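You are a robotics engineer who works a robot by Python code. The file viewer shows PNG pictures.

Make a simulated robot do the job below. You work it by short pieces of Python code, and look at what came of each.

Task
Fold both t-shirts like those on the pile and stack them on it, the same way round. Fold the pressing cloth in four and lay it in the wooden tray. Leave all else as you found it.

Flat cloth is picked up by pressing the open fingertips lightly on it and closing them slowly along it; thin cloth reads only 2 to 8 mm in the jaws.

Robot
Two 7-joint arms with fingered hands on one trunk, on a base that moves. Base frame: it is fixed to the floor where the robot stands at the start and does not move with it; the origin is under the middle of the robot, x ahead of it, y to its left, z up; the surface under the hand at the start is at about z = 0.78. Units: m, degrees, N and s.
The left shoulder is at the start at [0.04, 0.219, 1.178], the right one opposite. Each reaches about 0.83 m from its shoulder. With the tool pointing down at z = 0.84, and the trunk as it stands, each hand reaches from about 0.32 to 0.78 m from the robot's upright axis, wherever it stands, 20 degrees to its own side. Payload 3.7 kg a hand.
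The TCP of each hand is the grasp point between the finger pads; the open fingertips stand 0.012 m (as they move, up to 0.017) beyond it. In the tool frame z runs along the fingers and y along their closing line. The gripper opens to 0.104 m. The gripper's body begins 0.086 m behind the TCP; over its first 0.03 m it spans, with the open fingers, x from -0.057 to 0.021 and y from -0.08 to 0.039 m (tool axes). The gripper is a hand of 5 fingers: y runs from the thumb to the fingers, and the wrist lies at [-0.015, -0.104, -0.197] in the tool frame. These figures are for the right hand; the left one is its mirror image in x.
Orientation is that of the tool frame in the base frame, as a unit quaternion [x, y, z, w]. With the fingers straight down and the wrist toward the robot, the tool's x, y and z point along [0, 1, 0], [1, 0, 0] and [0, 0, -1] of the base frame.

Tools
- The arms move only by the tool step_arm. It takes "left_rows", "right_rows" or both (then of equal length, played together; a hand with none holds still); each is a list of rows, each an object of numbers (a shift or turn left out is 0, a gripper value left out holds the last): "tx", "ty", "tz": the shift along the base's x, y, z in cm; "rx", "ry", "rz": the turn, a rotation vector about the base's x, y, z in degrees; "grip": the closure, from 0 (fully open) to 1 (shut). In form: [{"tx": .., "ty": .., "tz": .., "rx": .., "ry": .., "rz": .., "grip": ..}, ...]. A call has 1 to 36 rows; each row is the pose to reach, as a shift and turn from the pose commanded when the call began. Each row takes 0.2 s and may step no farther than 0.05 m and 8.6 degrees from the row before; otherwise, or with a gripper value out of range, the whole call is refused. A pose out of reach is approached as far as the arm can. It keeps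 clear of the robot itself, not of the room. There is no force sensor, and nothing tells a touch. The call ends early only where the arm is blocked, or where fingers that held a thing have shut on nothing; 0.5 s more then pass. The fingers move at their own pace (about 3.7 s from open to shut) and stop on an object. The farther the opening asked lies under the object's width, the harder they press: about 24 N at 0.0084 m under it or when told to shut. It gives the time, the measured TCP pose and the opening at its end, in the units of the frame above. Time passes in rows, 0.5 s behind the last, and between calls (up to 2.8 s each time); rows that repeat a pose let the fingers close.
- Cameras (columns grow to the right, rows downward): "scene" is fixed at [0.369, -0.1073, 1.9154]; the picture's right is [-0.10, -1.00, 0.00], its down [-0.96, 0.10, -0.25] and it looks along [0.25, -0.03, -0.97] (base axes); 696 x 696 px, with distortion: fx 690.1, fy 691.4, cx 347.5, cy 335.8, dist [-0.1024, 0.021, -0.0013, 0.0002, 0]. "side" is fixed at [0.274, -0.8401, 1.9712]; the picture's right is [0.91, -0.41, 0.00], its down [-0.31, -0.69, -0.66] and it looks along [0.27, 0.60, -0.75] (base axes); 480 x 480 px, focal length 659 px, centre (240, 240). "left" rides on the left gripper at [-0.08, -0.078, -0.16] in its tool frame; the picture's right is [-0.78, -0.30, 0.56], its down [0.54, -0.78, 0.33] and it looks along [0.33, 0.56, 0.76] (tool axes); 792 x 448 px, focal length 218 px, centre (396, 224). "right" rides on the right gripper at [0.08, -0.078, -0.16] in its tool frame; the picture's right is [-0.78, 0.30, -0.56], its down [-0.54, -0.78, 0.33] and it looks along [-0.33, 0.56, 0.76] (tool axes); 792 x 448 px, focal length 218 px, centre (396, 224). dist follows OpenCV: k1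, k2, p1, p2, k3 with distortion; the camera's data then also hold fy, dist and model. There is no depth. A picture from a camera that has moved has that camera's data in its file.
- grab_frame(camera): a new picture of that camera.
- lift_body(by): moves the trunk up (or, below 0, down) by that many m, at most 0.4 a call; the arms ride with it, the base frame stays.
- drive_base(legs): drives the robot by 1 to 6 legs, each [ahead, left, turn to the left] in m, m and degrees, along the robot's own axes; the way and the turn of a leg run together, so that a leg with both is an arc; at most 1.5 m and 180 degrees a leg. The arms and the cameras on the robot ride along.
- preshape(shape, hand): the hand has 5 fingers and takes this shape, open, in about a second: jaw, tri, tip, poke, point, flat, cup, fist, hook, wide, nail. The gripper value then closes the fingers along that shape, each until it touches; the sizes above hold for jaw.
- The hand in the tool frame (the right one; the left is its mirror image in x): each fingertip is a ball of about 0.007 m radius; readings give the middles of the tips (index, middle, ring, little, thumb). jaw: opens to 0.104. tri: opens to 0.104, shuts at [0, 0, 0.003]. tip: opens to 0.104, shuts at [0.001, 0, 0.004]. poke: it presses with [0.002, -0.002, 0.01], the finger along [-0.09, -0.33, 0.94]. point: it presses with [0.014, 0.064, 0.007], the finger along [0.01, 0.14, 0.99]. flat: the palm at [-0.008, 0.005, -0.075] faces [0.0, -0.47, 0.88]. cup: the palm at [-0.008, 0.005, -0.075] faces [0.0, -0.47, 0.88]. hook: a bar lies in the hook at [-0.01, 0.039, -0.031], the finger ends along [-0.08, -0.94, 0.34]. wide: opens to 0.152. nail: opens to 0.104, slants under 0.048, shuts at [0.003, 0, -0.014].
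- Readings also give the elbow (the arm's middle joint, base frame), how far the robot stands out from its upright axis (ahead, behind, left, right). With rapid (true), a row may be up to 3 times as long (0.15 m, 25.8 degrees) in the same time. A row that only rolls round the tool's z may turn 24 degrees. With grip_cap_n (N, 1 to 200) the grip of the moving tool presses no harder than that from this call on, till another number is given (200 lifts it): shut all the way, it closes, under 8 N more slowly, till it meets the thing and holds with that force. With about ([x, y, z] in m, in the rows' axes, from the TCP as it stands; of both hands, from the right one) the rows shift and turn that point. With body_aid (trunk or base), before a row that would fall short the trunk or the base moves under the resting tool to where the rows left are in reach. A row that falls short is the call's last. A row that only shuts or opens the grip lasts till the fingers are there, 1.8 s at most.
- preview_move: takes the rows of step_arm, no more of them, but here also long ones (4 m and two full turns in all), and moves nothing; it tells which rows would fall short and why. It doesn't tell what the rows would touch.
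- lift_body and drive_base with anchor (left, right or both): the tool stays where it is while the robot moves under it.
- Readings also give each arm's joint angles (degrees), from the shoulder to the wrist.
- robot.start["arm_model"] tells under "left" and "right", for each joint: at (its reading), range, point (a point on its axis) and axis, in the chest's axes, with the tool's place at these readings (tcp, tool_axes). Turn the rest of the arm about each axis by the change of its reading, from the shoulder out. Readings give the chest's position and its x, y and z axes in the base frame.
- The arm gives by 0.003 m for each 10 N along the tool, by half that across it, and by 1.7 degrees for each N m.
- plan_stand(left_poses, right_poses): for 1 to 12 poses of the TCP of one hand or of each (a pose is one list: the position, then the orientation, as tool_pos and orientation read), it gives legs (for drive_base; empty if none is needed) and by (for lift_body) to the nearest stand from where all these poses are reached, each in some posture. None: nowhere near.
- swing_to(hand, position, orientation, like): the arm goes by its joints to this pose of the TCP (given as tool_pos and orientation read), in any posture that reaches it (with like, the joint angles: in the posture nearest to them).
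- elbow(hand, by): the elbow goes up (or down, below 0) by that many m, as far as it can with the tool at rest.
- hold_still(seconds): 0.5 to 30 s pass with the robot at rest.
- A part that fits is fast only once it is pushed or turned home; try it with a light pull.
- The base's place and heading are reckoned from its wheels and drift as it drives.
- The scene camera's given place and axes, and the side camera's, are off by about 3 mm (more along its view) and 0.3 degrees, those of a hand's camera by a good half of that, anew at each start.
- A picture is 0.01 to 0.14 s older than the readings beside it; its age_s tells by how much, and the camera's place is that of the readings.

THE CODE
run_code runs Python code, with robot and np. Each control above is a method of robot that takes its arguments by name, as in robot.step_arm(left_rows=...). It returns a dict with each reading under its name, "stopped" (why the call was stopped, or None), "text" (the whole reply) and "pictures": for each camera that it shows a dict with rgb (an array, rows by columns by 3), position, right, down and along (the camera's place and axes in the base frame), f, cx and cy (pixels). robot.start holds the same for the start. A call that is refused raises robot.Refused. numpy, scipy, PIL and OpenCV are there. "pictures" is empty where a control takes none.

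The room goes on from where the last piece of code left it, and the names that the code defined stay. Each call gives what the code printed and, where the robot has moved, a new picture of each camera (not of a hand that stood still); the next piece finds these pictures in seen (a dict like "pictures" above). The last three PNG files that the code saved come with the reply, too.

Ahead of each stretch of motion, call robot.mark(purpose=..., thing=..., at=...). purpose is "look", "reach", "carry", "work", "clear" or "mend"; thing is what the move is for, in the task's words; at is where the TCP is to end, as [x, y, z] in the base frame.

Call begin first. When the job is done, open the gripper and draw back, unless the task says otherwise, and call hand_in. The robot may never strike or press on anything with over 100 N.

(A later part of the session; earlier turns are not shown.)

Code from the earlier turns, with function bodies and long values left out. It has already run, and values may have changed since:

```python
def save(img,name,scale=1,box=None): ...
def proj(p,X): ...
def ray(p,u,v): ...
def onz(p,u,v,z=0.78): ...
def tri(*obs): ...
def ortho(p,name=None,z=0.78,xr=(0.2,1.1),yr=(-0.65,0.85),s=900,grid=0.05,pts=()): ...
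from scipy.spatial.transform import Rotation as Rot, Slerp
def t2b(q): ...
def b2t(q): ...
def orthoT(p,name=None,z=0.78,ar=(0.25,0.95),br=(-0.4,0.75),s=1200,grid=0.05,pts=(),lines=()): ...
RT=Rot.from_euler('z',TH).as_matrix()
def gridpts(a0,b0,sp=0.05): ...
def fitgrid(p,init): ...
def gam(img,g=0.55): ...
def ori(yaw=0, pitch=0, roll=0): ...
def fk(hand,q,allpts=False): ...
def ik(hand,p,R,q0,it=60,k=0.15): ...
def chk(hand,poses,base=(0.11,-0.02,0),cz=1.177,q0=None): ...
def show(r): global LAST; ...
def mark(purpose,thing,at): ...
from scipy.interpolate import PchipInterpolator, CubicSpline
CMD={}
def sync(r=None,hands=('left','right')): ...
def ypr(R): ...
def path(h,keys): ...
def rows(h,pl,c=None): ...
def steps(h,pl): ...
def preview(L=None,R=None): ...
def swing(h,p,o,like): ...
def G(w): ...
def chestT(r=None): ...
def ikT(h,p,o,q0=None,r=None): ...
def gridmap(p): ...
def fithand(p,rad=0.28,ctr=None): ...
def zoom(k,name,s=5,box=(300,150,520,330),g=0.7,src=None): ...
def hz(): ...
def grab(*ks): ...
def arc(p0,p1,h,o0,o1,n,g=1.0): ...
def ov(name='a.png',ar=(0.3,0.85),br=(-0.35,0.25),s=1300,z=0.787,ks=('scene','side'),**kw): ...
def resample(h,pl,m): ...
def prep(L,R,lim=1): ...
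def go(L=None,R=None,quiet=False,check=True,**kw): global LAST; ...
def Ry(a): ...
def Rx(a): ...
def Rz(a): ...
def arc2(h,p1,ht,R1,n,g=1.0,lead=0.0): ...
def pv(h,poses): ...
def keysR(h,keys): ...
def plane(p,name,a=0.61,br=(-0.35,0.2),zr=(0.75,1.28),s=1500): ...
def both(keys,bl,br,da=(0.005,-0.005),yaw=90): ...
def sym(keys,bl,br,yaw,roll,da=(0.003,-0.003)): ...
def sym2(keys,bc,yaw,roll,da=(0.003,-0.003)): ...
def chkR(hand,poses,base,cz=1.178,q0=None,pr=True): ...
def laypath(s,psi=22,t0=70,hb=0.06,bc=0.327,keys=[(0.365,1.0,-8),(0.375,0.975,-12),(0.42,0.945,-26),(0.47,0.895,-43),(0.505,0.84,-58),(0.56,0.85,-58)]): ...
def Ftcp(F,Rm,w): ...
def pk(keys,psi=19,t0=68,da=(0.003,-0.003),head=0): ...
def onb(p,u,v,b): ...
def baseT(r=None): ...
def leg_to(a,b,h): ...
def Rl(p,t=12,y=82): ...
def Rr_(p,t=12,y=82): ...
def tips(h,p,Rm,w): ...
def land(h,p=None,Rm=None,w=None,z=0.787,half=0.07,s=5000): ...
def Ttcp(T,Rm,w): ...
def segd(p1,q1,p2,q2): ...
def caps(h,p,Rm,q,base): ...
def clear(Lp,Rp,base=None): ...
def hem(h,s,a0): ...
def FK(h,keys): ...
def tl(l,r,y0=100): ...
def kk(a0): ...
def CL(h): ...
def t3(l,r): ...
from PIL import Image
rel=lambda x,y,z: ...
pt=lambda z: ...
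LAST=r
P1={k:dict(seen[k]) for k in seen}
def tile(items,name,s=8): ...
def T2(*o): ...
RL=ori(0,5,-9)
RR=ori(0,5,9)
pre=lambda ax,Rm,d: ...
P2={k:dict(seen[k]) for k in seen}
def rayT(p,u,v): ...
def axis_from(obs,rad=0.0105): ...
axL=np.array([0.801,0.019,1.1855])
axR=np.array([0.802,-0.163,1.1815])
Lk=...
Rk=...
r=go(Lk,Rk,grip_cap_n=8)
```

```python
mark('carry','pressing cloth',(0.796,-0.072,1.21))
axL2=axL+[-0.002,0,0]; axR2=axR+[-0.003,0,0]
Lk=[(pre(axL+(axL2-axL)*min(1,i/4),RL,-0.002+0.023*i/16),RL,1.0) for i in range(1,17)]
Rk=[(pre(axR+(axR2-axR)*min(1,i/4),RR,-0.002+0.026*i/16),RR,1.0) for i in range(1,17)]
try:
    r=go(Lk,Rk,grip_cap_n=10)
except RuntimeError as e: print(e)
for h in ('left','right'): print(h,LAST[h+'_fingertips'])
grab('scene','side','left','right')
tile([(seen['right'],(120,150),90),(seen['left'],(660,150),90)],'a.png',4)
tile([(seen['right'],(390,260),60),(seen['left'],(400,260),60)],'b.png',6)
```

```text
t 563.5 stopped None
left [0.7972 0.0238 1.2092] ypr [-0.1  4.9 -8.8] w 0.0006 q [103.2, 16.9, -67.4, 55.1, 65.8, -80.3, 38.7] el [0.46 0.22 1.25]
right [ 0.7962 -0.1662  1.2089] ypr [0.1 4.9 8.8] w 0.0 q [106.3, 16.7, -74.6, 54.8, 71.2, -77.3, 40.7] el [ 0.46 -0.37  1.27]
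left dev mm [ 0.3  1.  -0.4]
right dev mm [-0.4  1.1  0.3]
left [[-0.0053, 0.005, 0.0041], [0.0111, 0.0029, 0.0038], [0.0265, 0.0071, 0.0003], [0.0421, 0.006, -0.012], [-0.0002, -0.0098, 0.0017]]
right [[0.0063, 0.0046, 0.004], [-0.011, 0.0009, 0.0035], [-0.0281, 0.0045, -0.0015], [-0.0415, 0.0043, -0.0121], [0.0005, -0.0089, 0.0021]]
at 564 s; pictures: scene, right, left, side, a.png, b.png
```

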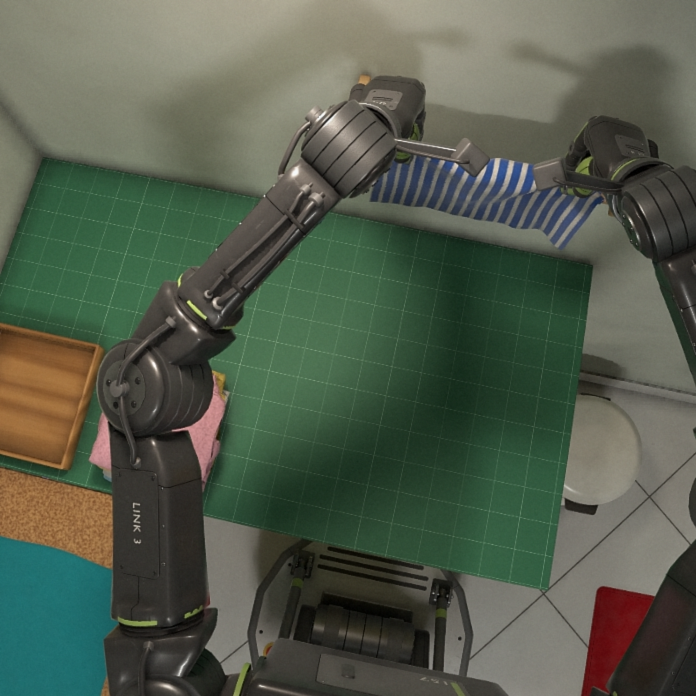

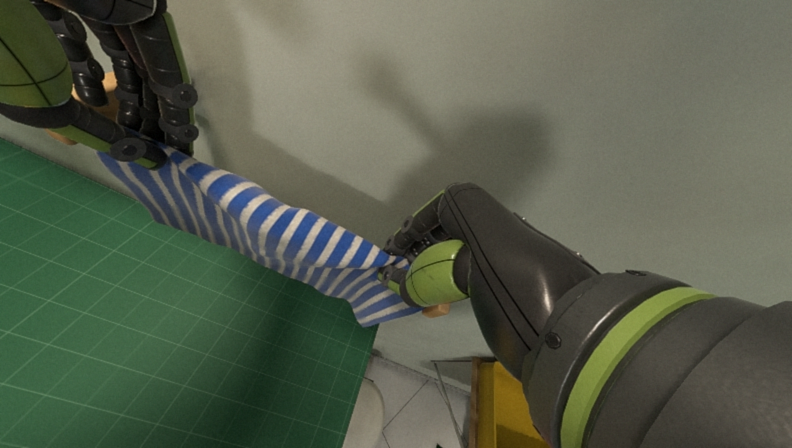

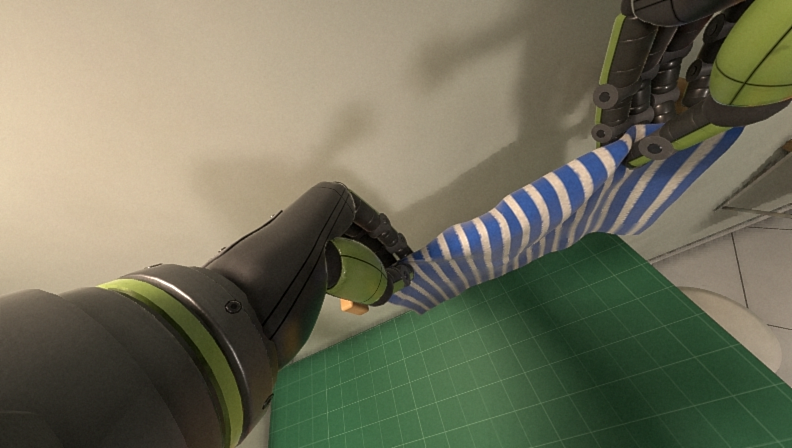

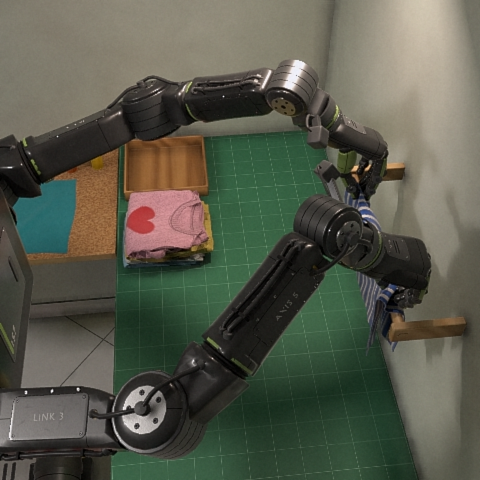

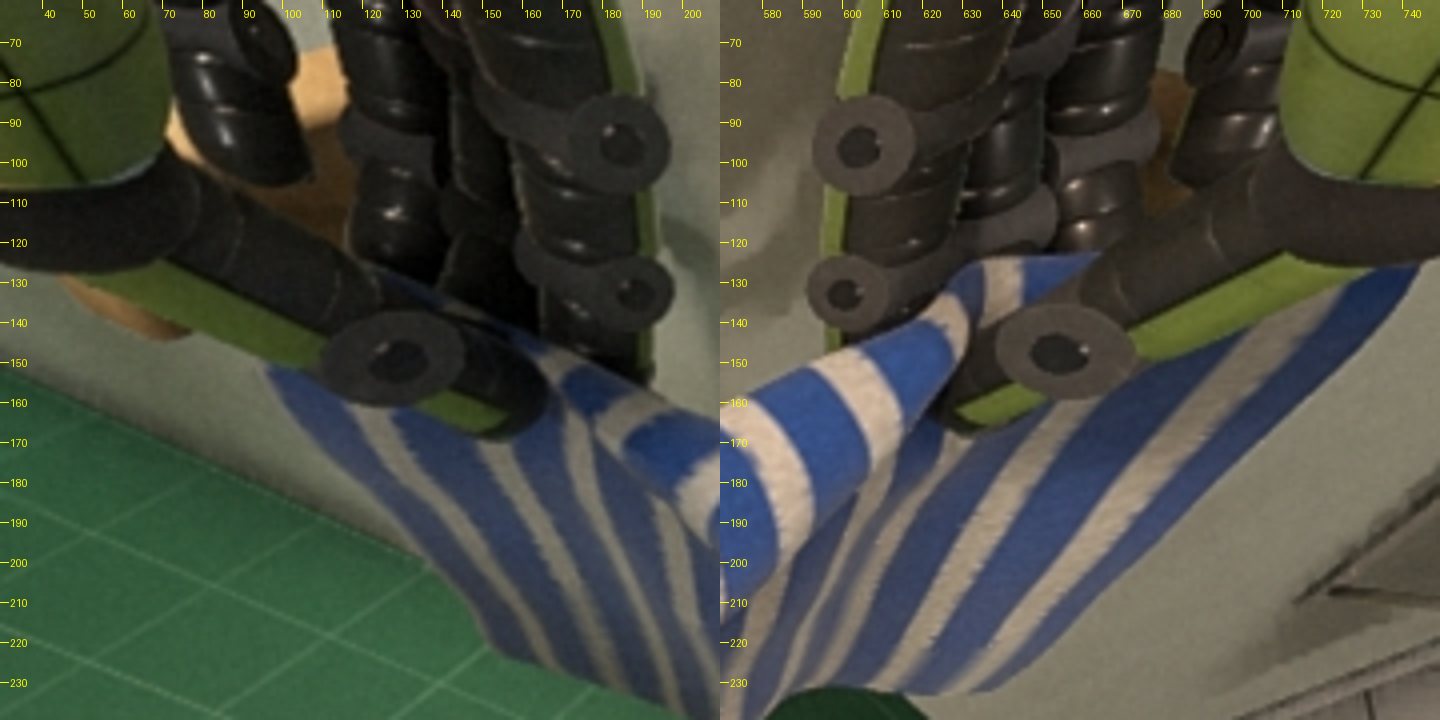

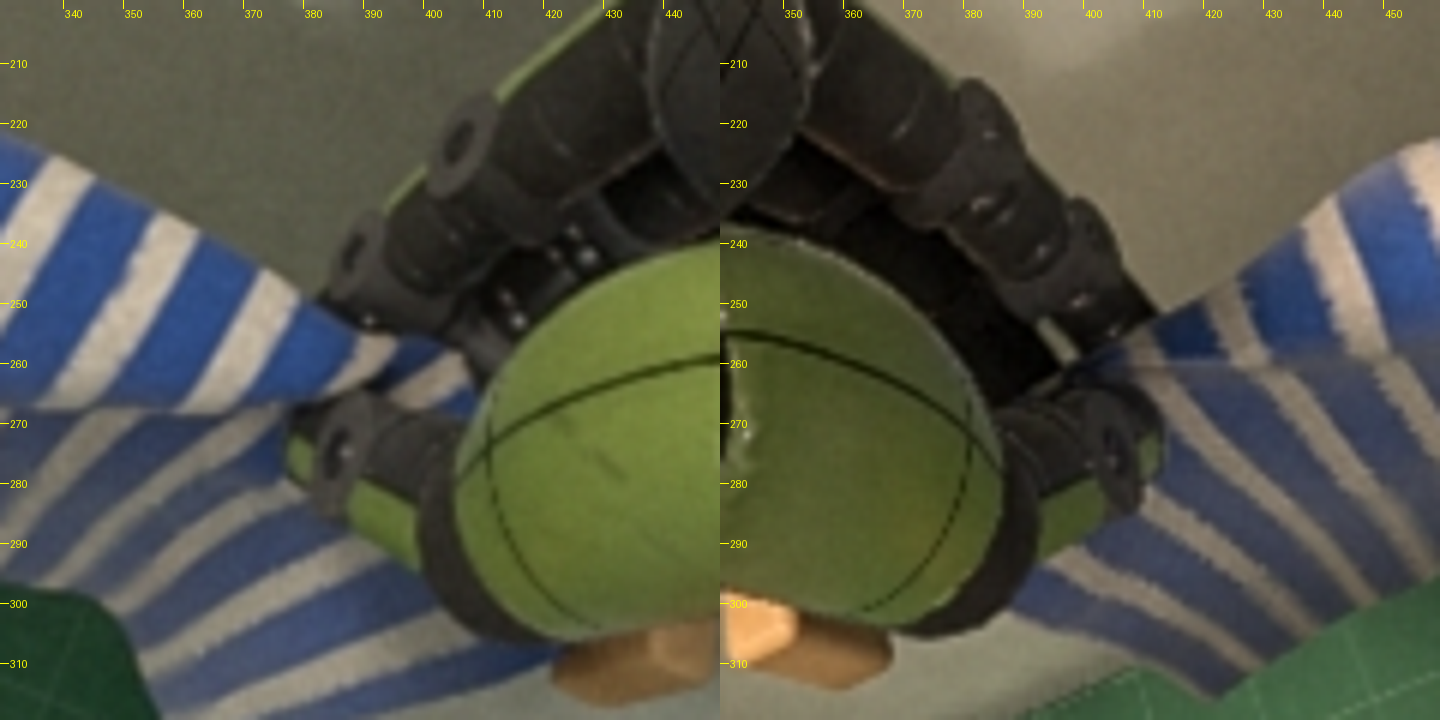

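```python
for z in (0,0.2,0.45,0.78): print(z,b2t(onz(seen['scene'],597,588,z)).round(3),b2t(onz(seen['scene'],585,690,z)).round(3))
Rold=np.array([[ 0.12783548,  0.7521394 , -0.64648621],[ 0.94343123,  0.10884991,  0.31319198],[ 0.30593399, -0.64995232, -0.69567691]])
o=np.array([0.5918,0.249,0.93])+Rold@np.array([0.08,-0.078,-0.16])
for u,v in ((464,437),(453,447)):
    d=Rold@(np.array([-0.33,0.56,0.76])+np.array([-0.78,0.30,-0.56])*(u-396)/218+np.array([-0.54,-0.78,0.33])*(v-224)/218)
    print([ (o+d*(z-o[2])/d[2]).round(3).tolist() for z in (0,0.2,0.45)])
HS=0.095
def hold(c,head,tilt,hs=HS):
    H=Rz(head); out=[]
    for s in (1,-1):
        out.append((np.array(c)+H@np.array([0,s*hs,0]),H@Ry(-tilt)@ori(0,0,-s*9)))
    return out
rng=np.array([[-66,170],[-23,147],[-147,147],[2,144],[-164,164],[-115,115],[-172,172]])
def margin(q): return float(np.min(np.minimum(q-rng[:,0],rng[:,1]-q)))
res=[]
for hd in (0,20,35,50):
  for ba in (0.0,0.06,0.12):
    for bb in (-0.08,-0.16,-0.24,-0.32):
      base=(ba,bb,hd); Hh=Rz(hd); c0=np.array([ba,bb,0])+Hh@np.array([0.53,0,1.22])
      seq=[(c0,hd,5),(0.5*(c0+np.array([0.432,-0.15,0.96])),0.5*(hd+90),-5),((0.432,-0.17,0.96),90,-15),((0.432,-0.09,0.87),90,-35),((0.432,0.0,0.80),90,-45)]
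      m=[];e=0
      for j,h in enumerate(('left','right')):
        o=chkR(h,[hold(*s)[j] for s in seq],base,pr=False)
        m.append(min(margin(x[0]) for x in o)); e=max(e,max(x[1]+x[2]/1000 for x in o))
      res.append((round(min(m)),round(e,3),base,np.round(m)))
for x in sorted(res,key=lambda x:(x[1]>0.002,-x[0]))[:20]: print(x)
```

```text
0 [ 0.331 -0.687  0.   ] [ 0.068 -0.694  0.   ]
0.2 [ 0.337 -0.614  0.2  ] [ 0.101 -0.62   0.2  ]
0.45 [ 0.344 -0.523  0.45 ] [ 0.142 -0.529  0.45 ]
0.78 [ 0.353 -0.403  0.78 ] [ 0.197 -0.407  0.78 ]
[[-0.36, -0.687, 0.0], [-0.179, -0.516, 0.2], [0.046, -0.303, 0.45]]
[[-0.449, -0.667, 0.0], [-0.252, -0.5, 0.2], [-0.007, -0.291, 0.45]]
(6, np.float64(0.001), (0.06, -0.32, 50), array([8., 6.]))
(5, np.float64(0.065), (0.0, -0.32, 35), array([7., 5.]))
(2, np.float64(0.255), (0.0, -0.08, 0), array([2., 7.]))
(2, np.float64(0.358), (0.0, -0.16, 0), array([2., 2.]))
(2, np.float64(0.759), (0.0, -0.24, 0), array([2., 6.]))
(2, np.float64(0.396), (0.0, -0.32, 0), array([2., 2.]))
(2, np.float64(0.246), (0.06, -0.08, 0), array([2., 2.]))
(2, np.float64(0.506), (0.06, -0.16, 0), array([2., 2.]))
(2, np.float64(0.699), (0.06, -0.24, 0), array([2., 2.]))
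(2, np.float64(0.31), (0.06, -0.32, 0), array([2., 2.]))
(2, np.float64(0.264), (0.12, -0.08, 0), array([2., 7.]))
(2, np.float64(0.577), (0.12, -0.16, 0), array([2., 2.]))
(2, np.float64(0.463), (0.12, -0.24, 0), array([2., 2.]))
(2, np.float64(0.439), (0.12, -0.32, 0), array([2., 2.]))
(2, np.float64(0.081), (0.0, -0.08, 20), array([ 2., 24.]))
(2, np.float64(0.028), (0.0, -0.16, 20), array([2., 2.]))
(2, np.float64(0.087), (0.0, -0.24, 20), array([2., 2.]))
(2, np.float64(0.163), (0.0, -0.32, 20), array([2., 2.]))
(2, np.float64(0.145), (0.06, -0.08, 20), array([ 2., 29.]))
(2, np.float64(0.221), (0.06, -0.16, 20), array([ 2., 12.]))
at 564 s; pictures: none, as the robot has not moved
```

```python
import re
def prevAt(base,Lp,Rp):
    B0=baseT(); M=Rz(B0[2]-base[2]); f=lambda x:(np.array([B0[0],B0[1],0])+M@(np.array(x[0])-np.array([base[0],base[1],0])),M@x[1],1.0)
    kw={}
    if Lp: kw['left_rows']=rows('left',[f(x) for x in Lp])
    if Rp: kw['right_rows']=rows('right',[f(x) for x in Rp])
    return robot.preview_move(**kw)['text']
def seqp(seq,n=4):
    L=[];R=[]
    for s0,s1 in zip(seq[:-1],seq[1:]):
        for i in range(1,n+1):
            t=i/n; c=np.array(s0[0])*(1-t)+np.array(s1[0])*t
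            a,b=hold(c,s0[1]*(1-t)+s1[1]*t,s0[2]*(1-t)+s1[2]*t); L.append(a);R.append(b)
    return L,R
def start(base):
    return (np.array([base[0],base[1],0])+Rz(base[2])@np.array([0.53,0,1.25]),base[2],5)
import time; t0=time.time()
for name,tail in (('fwd',[((0.432,-0.17,0.96),90,-15),((0.432,-0.09,0.87),90,-35),((0.432,0.0,0.80),90,-45)]),('back',[((0.432,0.03,0.96),90,5),((0.432,-0.05,0.87),90,25),((0.432,-0.14,0.80),90,40)])):
  for base in ((0.0,-0.1,20),(0.06,-0.15,30),(0.0,-0.2,40),(0.0,-0.3,50),(0.0,-0.3,65),(0.0,-0.38,65)):
    s=start(base); L,R=seqp([s,s]+tail,4); L=L[3:];R=R[3:]
    t=prevAt(base,L,R); print(name,base,t[:420].replace('\n',' | '))
print(time.time()-t0)
```

```text
fwd (0.0, -0.1, 20) left hand would fall short: row 5, 6, 7, 8, 9, 10, 11, 12, 13 (row 5: the arm would meet the robot's body; short by 0.057 m and 9.0 degrees; another posture of the arm reaches the last pose; with body_aid the robot looks for a place from which the rows are in reach) | right hand would fall short: row 13 (row 13: the arm would meet the other arm; short by 0.025 m and 2.0 degrees; another posture of the arm reaches the l
fwd (0.06, -0.15, 30) left hand would fall short: row 5, 6, 7, 8, 9, 10, 11, 12, 13 (row 5: the arm would meet the robot's body; short by 0.07 m and 9.0 degrees; another posture of the arm reaches the last pose; with body_aid the robot looks for a place from which the rows are in reach) | left fingertips at the last pose, as now bent (base frame): [[0.396, -0.219, 0.794], [0.382, -0.209, 0.794], [0.374, -0.194, 0.792], [0.367, -0.178, 0.799
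fwd (0.0, -0.2, 40) left hand would fall short: row 5 (row 5: joint 2 at its end (1 is at the shoulder); short by 0.011 m and 1.0 degrees; another posture of the arm reaches the last pose; with body_aid the robot looks for a place from which the rows are in reach) | left fingertips at the last pose, as now bent (base frame): [[0.447, -0.294, 0.794], [0.435, -0.282, 0.794], [0.43, -0.266, 0.792], [0.426, -0.249, 0.799], [0.435, -0.294, 0.8
fwd (0.0, -0.3, 50) right hand would fall short: row 13 (row 13: the arm is stretched; short by 0.016 m and 1.0 degrees; the last pose is in reach with the trunk moved by -0.1 m; with body_aid the robot looks for a place from which the rows are in reach) | left fingertips at the last pose, as now bent (base frame): [[0.502, -0.315, 0.794], [0.493, -0.301, 0.794], [0.49, -0.284, 0.792], [0.489, -0.266, 0.799], [0.491, -0.313, 0.806]] | right
fwd (0.0, -0.3, 65) left hand would fall short: row 5, 6 (row 5: joint 2 at its end (1 is at the shoulder); short by 0.051 m and 3.0 degrees; another posture of the arm reaches the last pose; with body_aid the robot looks for a place from which the rows are in reach) | left fingertips at the last pose, as now bent (base frame): [[0.435, -0.414, 0.794], [0.43, -0.398, 0.794], [0.432, -0.381, 0.792], [0.436, -0.364, 0.799], [0.425, -0.409, 
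fwd (0.0, -0.38, 65) right hand would fall short: row 13 (row 13: the arm is stretched; short by 0.023 m and 2.0 degrees; the last pose is in reach with the trunk moved by -0.15 m; with body_aid the robot looks for a place from which the rows are in reach) | left fingertips at the last pose, as now bent (base frame): [[0.515, -0.404, 0.794], [0.509, -0.388, 0.794], [0.511, -0.371, 0.792], [0.515, -0.354, 0.799], [0.504, -0.399, 0.806]] | rig
back (0.0, -0.1, 20) left hand would fall short: row 5, 6, 7, 8, 9, 10, 11, 12, 13 (row 5: the arm would meet the robot's body; short by 0.017 m and 3.0 degrees; no clear posture reaches the last pose from here; it does with the base 0.0 m ahead and -0.3 to the left; with body_aid the robot looks for a place from which the rows are in reach) | left fingertips at the last pose, as now bent (base frame): [[0.344, -0.349, 0.801], [0.331, -0.3
back (0.06, -0.15, 30) left hand would fall short: row 5, 6, 7, 8, 9, 10, 11, 12, 13 (row 5: joint 6, 7 at its end (1 is at the shoulder); short by 0.034 m and 6.0 degrees; no clear posture reaches the last pose from here; it does with the base -0.212 m ahead and -0.212 to the left; with body_aid the robot looks for a place from which the rows are in reach) | left fingertips at the last pose, as now bent (base frame): [[0.295, -0.31, 0.801],
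back (0.0, -0.2, 40) left hand would fall short: row 8, 9, 10, 11, 12, 13 (row 8: joint 2, 6 at its end (1 is at the shoulder); short by 0.012 m and 2.0 degrees; no clear posture reaches the last pose from here; it does with the base -0.212 m ahead and -0.212 to the left; with body_aid the robot looks for a place from which the rows are in reach) | left fingertips at the last pose, as now bent (base frame): [[0.332, -0.367, 0.801], [0.323,
back (0.0, -0.3, 50) left hand would fall short: row 10, 11, 12, 13 (row 10: joint 2, 6 at its end (1 is at the shoulder); short by 0.03 m and 4.0 degrees; no clear posture reaches the last pose from here; it does with the base -0.141 m ahead and -0.141 to the left; with body_aid the robot looks for a place from which the rows are in reach) | left fingertips at the last pose, as now bent (base frame): [[0.377, -0.366, 0.801], [0.37, -0.351
back (0.0, -0.3, 65) left hand would fall short: row 8, 9, 10, 11, 12, 13 (row 8: the arm would meet the robot's body; short by 0.029 m and 5.0 degrees; no clear posture reaches the last pose from here; it does with the base -0.141 m ahead and -0.141 to the left; with body_aid the robot looks for a place from which the rows are in reach) | left fingertips at the last pose, as now bent (base frame): [[0.301, -0.431, 0.801], [0.299, -0.414, 
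back (0.0, -0.38, 65) left hand would fall short: row 10, 11, 12, 13 (row 10: the arm would meet the robot's body; short by 0.027 m and 4.0 degrees; no clear posture reaches the last pose from here; it does with the base -0.141 m ahead and -0.141 to the left; it does with the tool turned by [-17.0, 19.0, -16.0] degrees about the base axes; with body_aid the robot looks for a place from which the rows are in reach) | left fingertips at the l
9.805264711380005
at 565 s; pictures: scene, side
```

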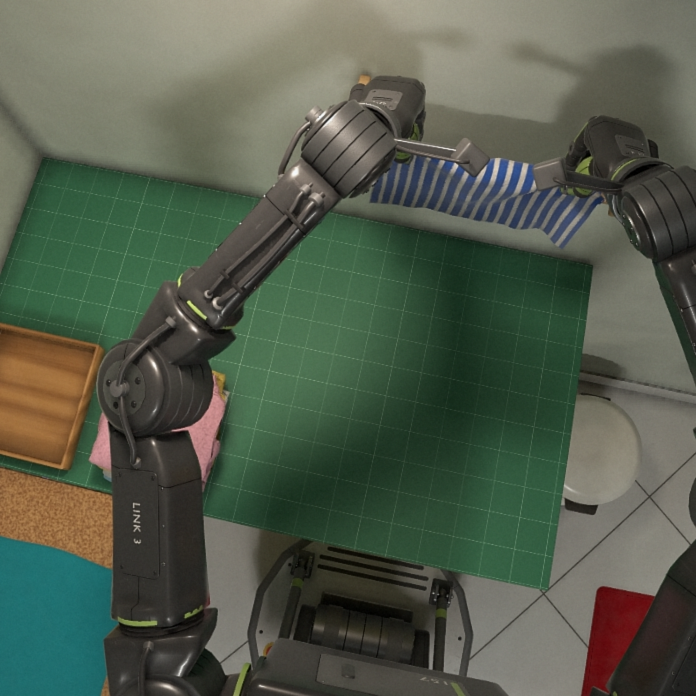

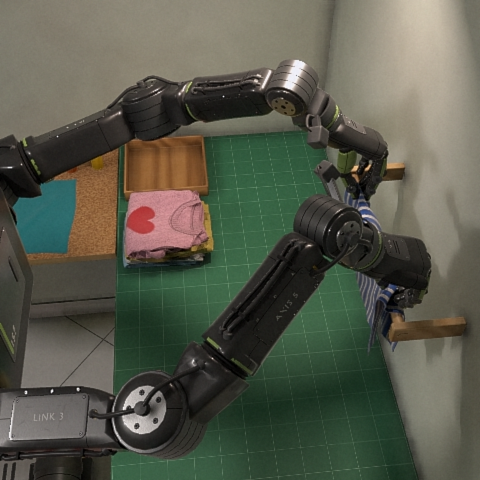

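```python
tail=[((0.432,-0.19,0.95),90,-25),((0.432,-0.11,0.865),90,-38),((0.432,-0.015,0.802),90,-48)]
for base in ((0.0,-0.24,45),(0.0,-0.28,48),(-0.03,-0.26,45),(0.0,-0.28,40),(-0.02,-0.3,50)):
    s=start(base); L,R=seqp([s,s]+tail,4); L=L[3:];R=R[3:]
    t=prevAt(base,L,R); print(base,[x[:200] for x in t.split('\n') if 'fingertips' not in x][:3])
```

```text
(0.0, -0.24, 45) ['every row is in reach']
(0.0, -0.28, 48) ['right hand would fall short: row 13 (row 13: the arm is stretched; short by 0.006 m and 0.0 degrees; the last pose is in reach with the trunk moved by -0.05 m; with body_aid the robot looks for a plac']
(-0.03, -0.26, 45) ['right hand would fall short: row 13 (row 13: the arm is stretched; short by 0.023 m and 2.0 degrees; the last pose is in reach with the trunk moved by -0.15 m; with body_aid the robot looks for a plac']
(0.0, -0.28, 40) ['right hand would fall short: row 12, 13 (row 12: the arm is stretched; short by 0.007 m and 1.0 degrees; no clear posture reaches the last pose from here; it does with the base 0.1 m ahead and 0.0 to ']
(-0.02, -0.3, 50) ['right hand would fall short: row 13 (row 13: the arm is stretched; short by 0.026 m and 2.0 degrees; no clear posture reaches the last pose from here; it does with the base 0.1 m ahead and 0.0 to the ']
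at 565 s; pictures: scene, side
```

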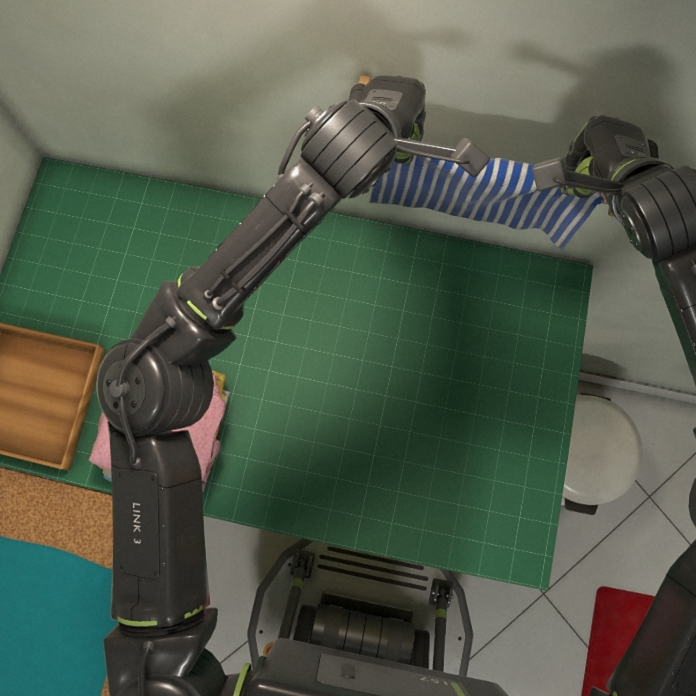

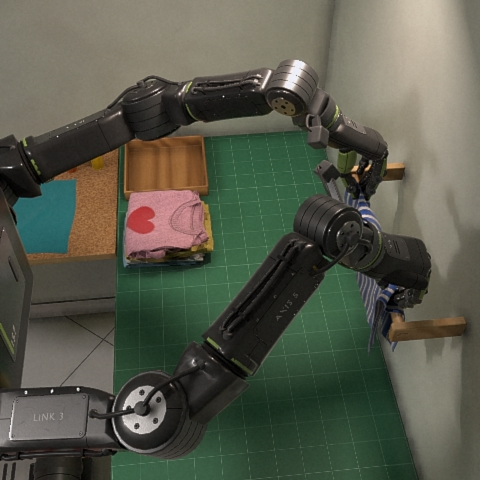

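```python
def holdkeys(keys,hs=HS):
    """keys: (row,centre,head,tilt[,grip]) -> rigid two-hand path from the present centre"""
    cL,cR=CMD['left'],CMD['right']; c0=(cL['p']+cR['p'])/2; d=cL['p']-cR['p']; h0=np.degrees(np.arctan2(-d[0],d[1])); hs0=np.linalg.norm(d[:2])/2
    z=Rz(-h0)@(cL['R'][:,2]+cR['R'][:,2]); t0=np.degrees(np.arctan2(z[0],-z[2]))
    n=keys[-1][0]; T=[-1,0]+[k[0] for k in keys]+[n+1]; V=[np.r_[c0,h0,t0,hs0]]*2+[np.r_[k[1],k[2],k[3],hs] for k in keys]; V.append(V[-1])
    X=PchipInterpolator(T,np.array(V))(np.arange(1,n+1))
    e=hold(c0,h0,t0,hs0); off=[(c['p']-x[0],Rot.from_matrix(c['R']@x[1].T).as_rotvec()) for c,x in zip((cL,cR),e)]
    L=[];R=[]
    for i,x in enumerate(X):
        f=max(0,1-(i+1)/6)
        for out,(p,Rm),(dp,dr) in zip((L,R),hold(x[:3],x[3],x[4],x[5]),off):
            out.append((p+f*dp,Rot.from_rotvec(f*dr).as_matrix()@Rm,1.0))
    return L,R
HS=0.095
mark('carry','pressing cloth',(0.64,-0.072,1.27))
L,R=holdkeys([(6,(0.782,-0.072,1.258),0,6),(13,(0.72,-0.072,1.30),0,8),(21,(0.64,-0.072,1.28),0,5)])
r=go(L,R,grip_cap_n=10)
grab('scene','side','left','right')
```

```text
t 569.3 stopped None
left [0.6398 0.024  1.2796] ypr [ 0.   4.9 -9.1] w 0.0001 q [109.5, 29.2, -61.0, 89.6, 73.7, -100.5, 58.9] el [0.43 0.28 1.28]
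right [ 0.6399 -0.166   1.2797] ypr [-0.2  4.8  8.9] w 0.0 q [115.6, 29.8, -70.1, 88.9, 79.2, -94.9, 61.0] el [ 0.41 -0.44  1.31]
left dev mm [-0.2  1.  -0.4]
right dev mm [-0.1  1.  -0.3]
at 570 s; pictures: scene, right, left, side
```

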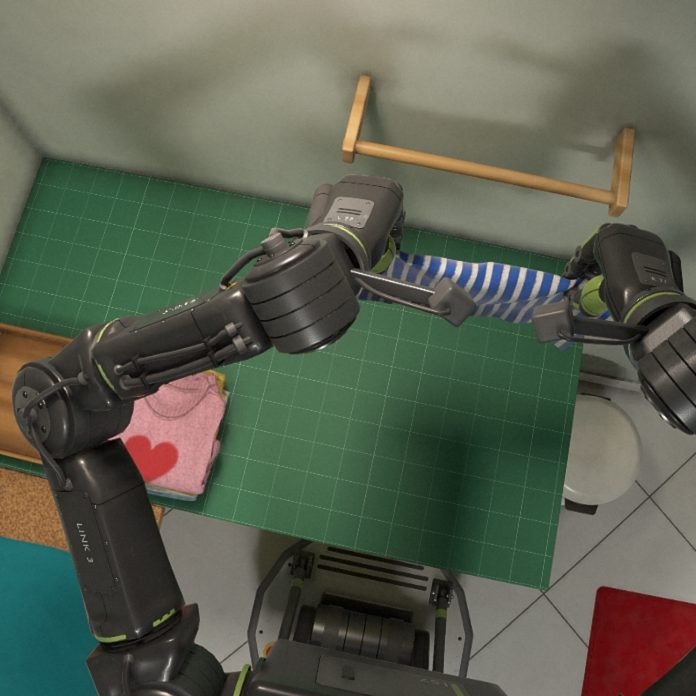

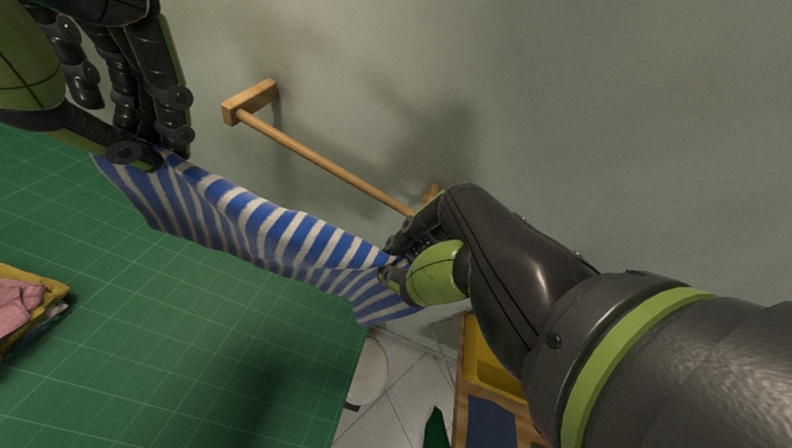

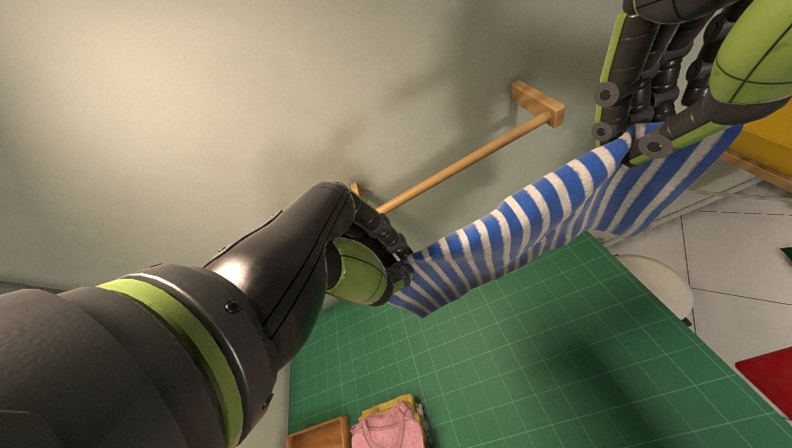

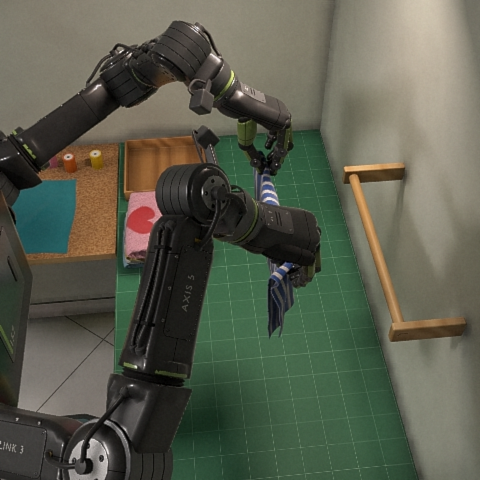

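```python
zoom('side','a.png',8,(235,245,335,345),g=0.8)
mark('carry','pressing cloth',(0.432,-0.015,0.802))
keep={h:dict(CMD[h]) for h in CMD}
leg=leg_to(0.01,-0.24,45); print(leg)
r=robot.drive_base(legs=[leg]); LAST=r; sync(r); show(r); print(baseT(),r['stopped'])
grab('scene','side','left','right')
```

```text
[-0.1699, -0.1098, 45.1]
t 572.2 stopped None
left [0.3057 0.2045 1.2787] ypr [45.2  4.8 -9. ] w 0.0001 q [109.5, 29.1, -61.0, 89.4, 73.6, -100.4, 58.8] el [-0.03  0.23  1.28]
right [0.4396 0.0709 1.2789] ypr [45.2  4.7  8.9] w 0.0 q [115.5, 29.8, -70.2, 88.8, 79.1, -94.8, 61.0] el [ 0.47 -0.28  1.31]
[ 1.06903313e-02 -2.34133310e-01  4.52000000e+01] None
at 573 s; pictures: scene, right, left, side, a.png
```

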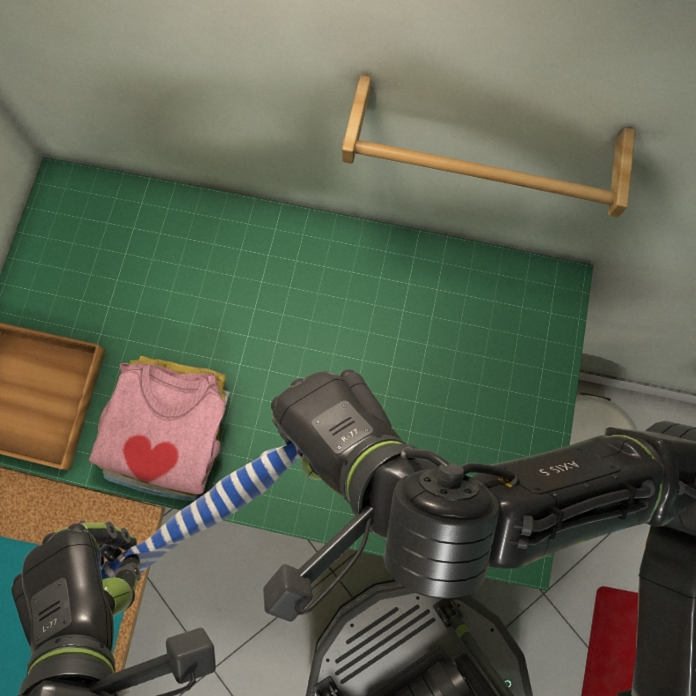

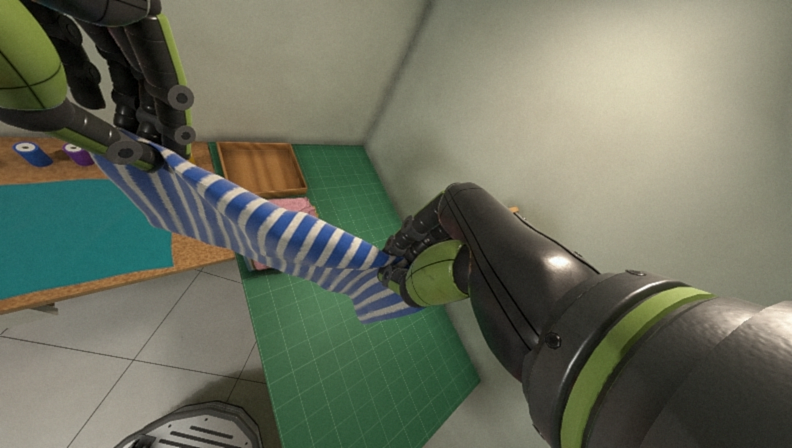

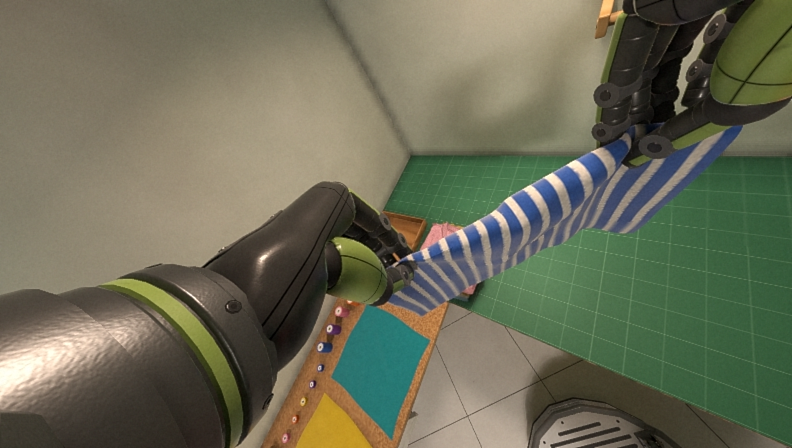

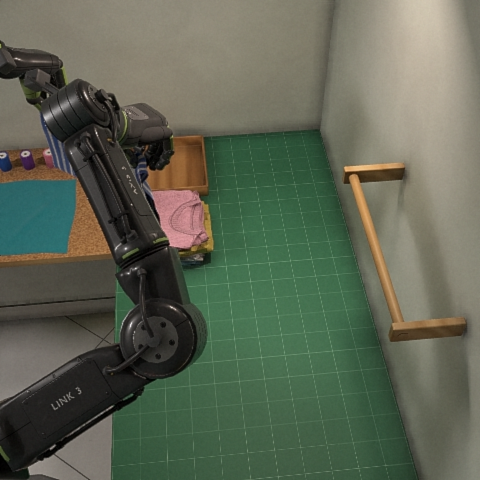

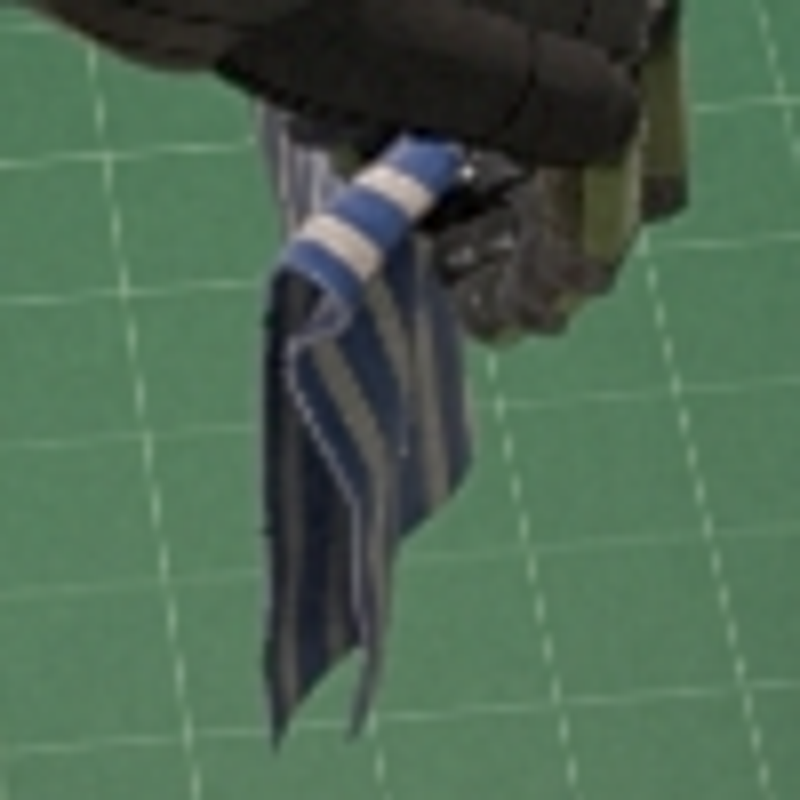

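```python
L,R=holdkeys([(10,(0.41,-0.03,1.13),68,-10),(21,(0.432,-0.19,0.965),90,-24)])
L2,R2=seqp([((0.432,-0.19,0.965),90,-24),((0.432,-0.11,0.865),90,-38),((0.432,-0.015,0.802),90,-48)],4)
t=robot.preview_move(left_rows=rows('left',L+[(x[0],x[1],1.0) for x in L2]),right_rows=rows('right',R+[(x[0],x[1],1.0) for x in R2]))['text']; print(t[:400])
assert 'every row' in t
r=go(L,R)
grab('scene','side','left','right')
```

```text
every row is in reach
left fingertips at the last pose, as now bent (base frame): [[0.322, -0.119, 0.798], [0.305, -0.117, 0.797], [0.291, -0.108, 0.795], [0.277, -0.097, 0.802], [0.313, -0.125, 0.809]]
right fingertips at the last pose, as now bent (base frame): [[0.491, -0.172, 0.797], [0.506, -0.183, 0.798], [0.523, -0.183, 0.797], [0.54, -0.182, 0.803], [0.493, -0.182, 0.806]]
t 579.6 stopped None
left [ 0.3368 -0.1909  0.9655] ypr [ 90.3 -24.   -8.8] w 0.0 q [97.5, -20.0, -92.8, 97.2, 85.3, -94.3, 166.6] el [0.18 0.06 1.22]
right [ 0.5265 -0.1911  0.9658] ypr [ 89.7 -23.8   8.9] w 0.0 q [78.6, 72.0, -74.4, 104.7, 97.5, -83.7, -7.9] el [ 0.48 -0.49  1.16]
left dev mm [-0.2 -0.9  0.5]
right dev mm [-0.5 -1.1  0.8]
at 580 s; pictures: scene, right, left, side
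```

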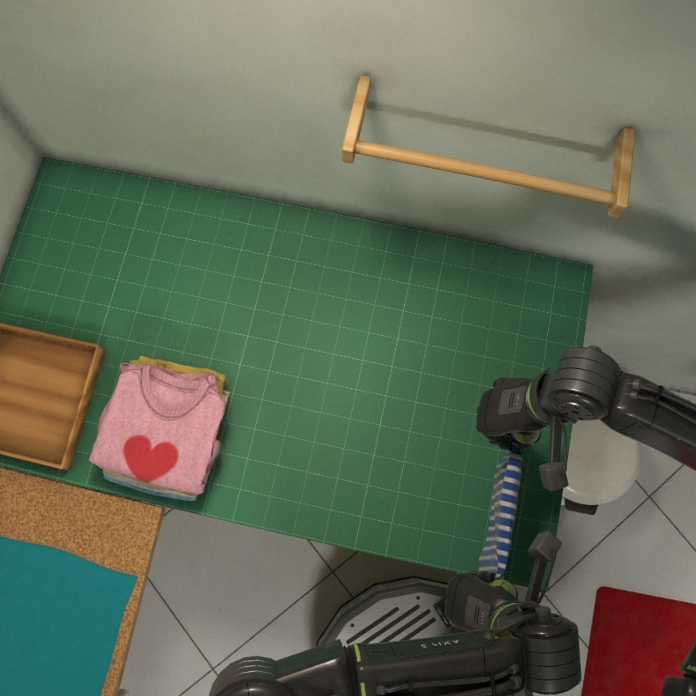

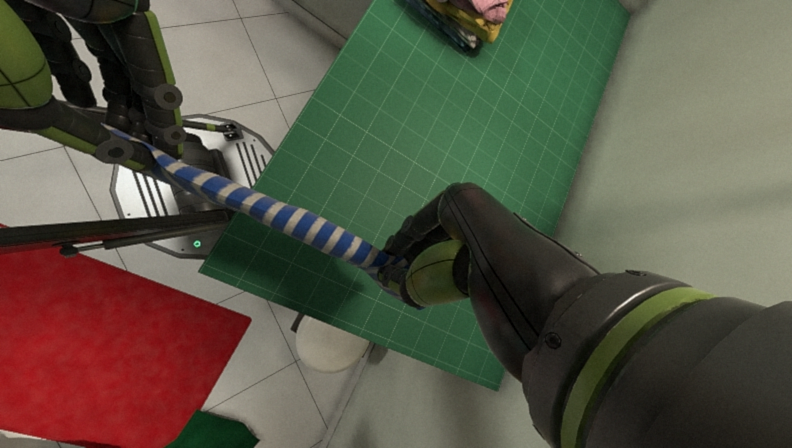

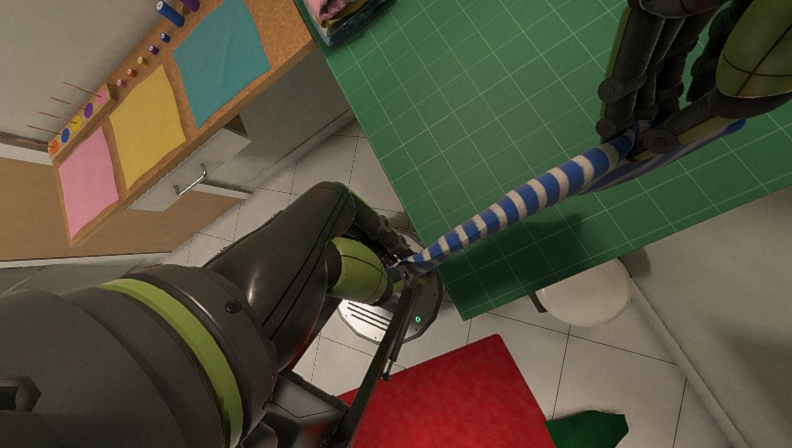

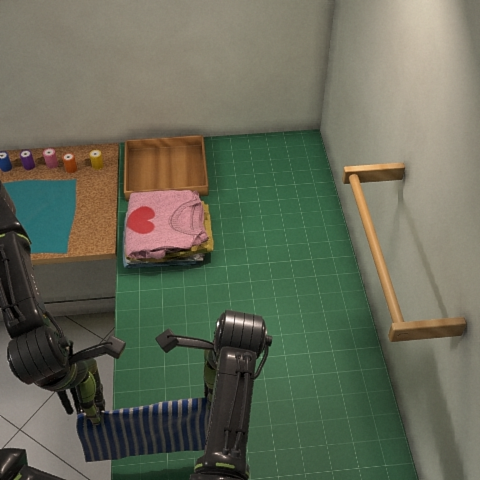

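```python
zoom('side','a.png',7,(60,375,230,475),g=0.7)
S=seen['side']
for u,v in ((77.5,415),(85,461),(206,449),(206,398),(101,421),(140,456)):
    o,d=rayT(S,u,v); print((u,v),(o+d*(-0.19-o[1])/d[1]).round(3))
for cam,pts in (('right',[(199,271),(270,152),(372,2)]),('left',[(464,319),(380,167),(320,52)]),('side',[(112,470),(115,330)])):
    for u,v in pts:
        o,d=rayT(seen[cam],u,v); print(cam,(o+d*(0.783-o[2])/d[2]).round(3))
Image.fromarray(np.vstack([robot.start['pictures'][k]['rgb'] for k in ('left','right')])).save('b.png')
```

```text
(77.5, 415) [ 0.302 -0.19   0.955]
(85, 461) [ 0.283 -0.19   0.772]
(206, 449) [ 0.509 -0.19   0.769]
(206, 398) [ 0.517 -0.19   0.97 ]
(101, 421) [ 0.336 -0.19   0.926]
(140, 456) [ 0.384 -0.19   0.769]
right [ 0.335 -0.316  0.783]
right [ 0.326 -0.12   0.783]
right [0.329 0.218 0.783]
left [ 0.339 -0.309  0.783]
left [ 0.33  -0.015  0.783]
left [0.328 0.272 0.783]
side [ 0.335 -0.217  0.783]
side [0.335 0.089 0.783]
at 580 s; pictures: a.png, b.png
```

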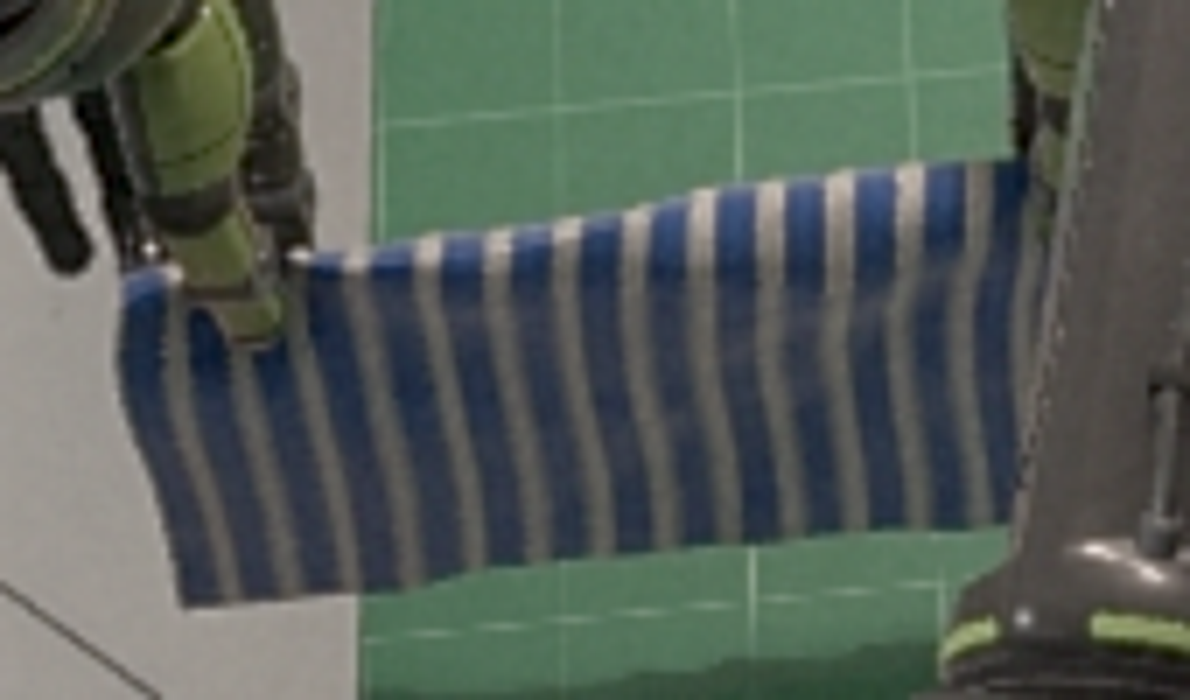

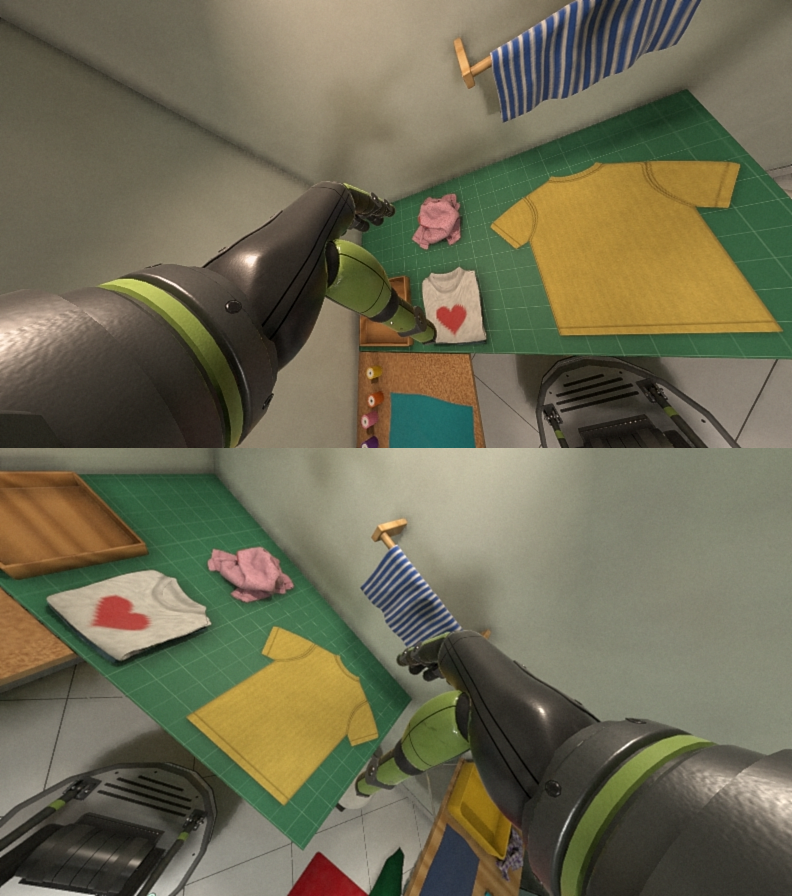

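```python
mark('carry','pressing cloth',(0.44,-0.02,0.803))
L,R=holdkeys([(3,(0.437,-0.178,0.935),90,-27),(8,(0.44,-0.128,0.885),90,-35),(13,(0.44,-0.072,0.836),90,-43),(19,(0.44,-0.02,0.803),90,-48)])
r=go(L,R)
grab('scene','side','left','right')
ov('a.png',ar=(0.25,0.62),br=(-0.25,0.1),s=2000)
```

```text
t 584.8 stopped None
left [ 0.3439 -0.0211  0.8039] ypr [ 89.9 -48.1  -9. ] w 0.0 q [64.5, 14.4, -88.8, 90.9, 70.4, -73.5, 127.1] el [0.04 0.19 1.04]
right [ 0.5348 -0.0204  0.8033] ypr [ 89.9 -47.8   8.8] w 0.0 q [72.5, 17.4, -86.5, 40.1, 83.1, -88.3, -15.7] el [ 0.46 -0.21  1.09]
left dev mm [-1.1 -1.1  0.9]
right dev mm [-0.2 -0.4  0.3]
at 585 s; pictures: scene, right, left, side, a.png
```

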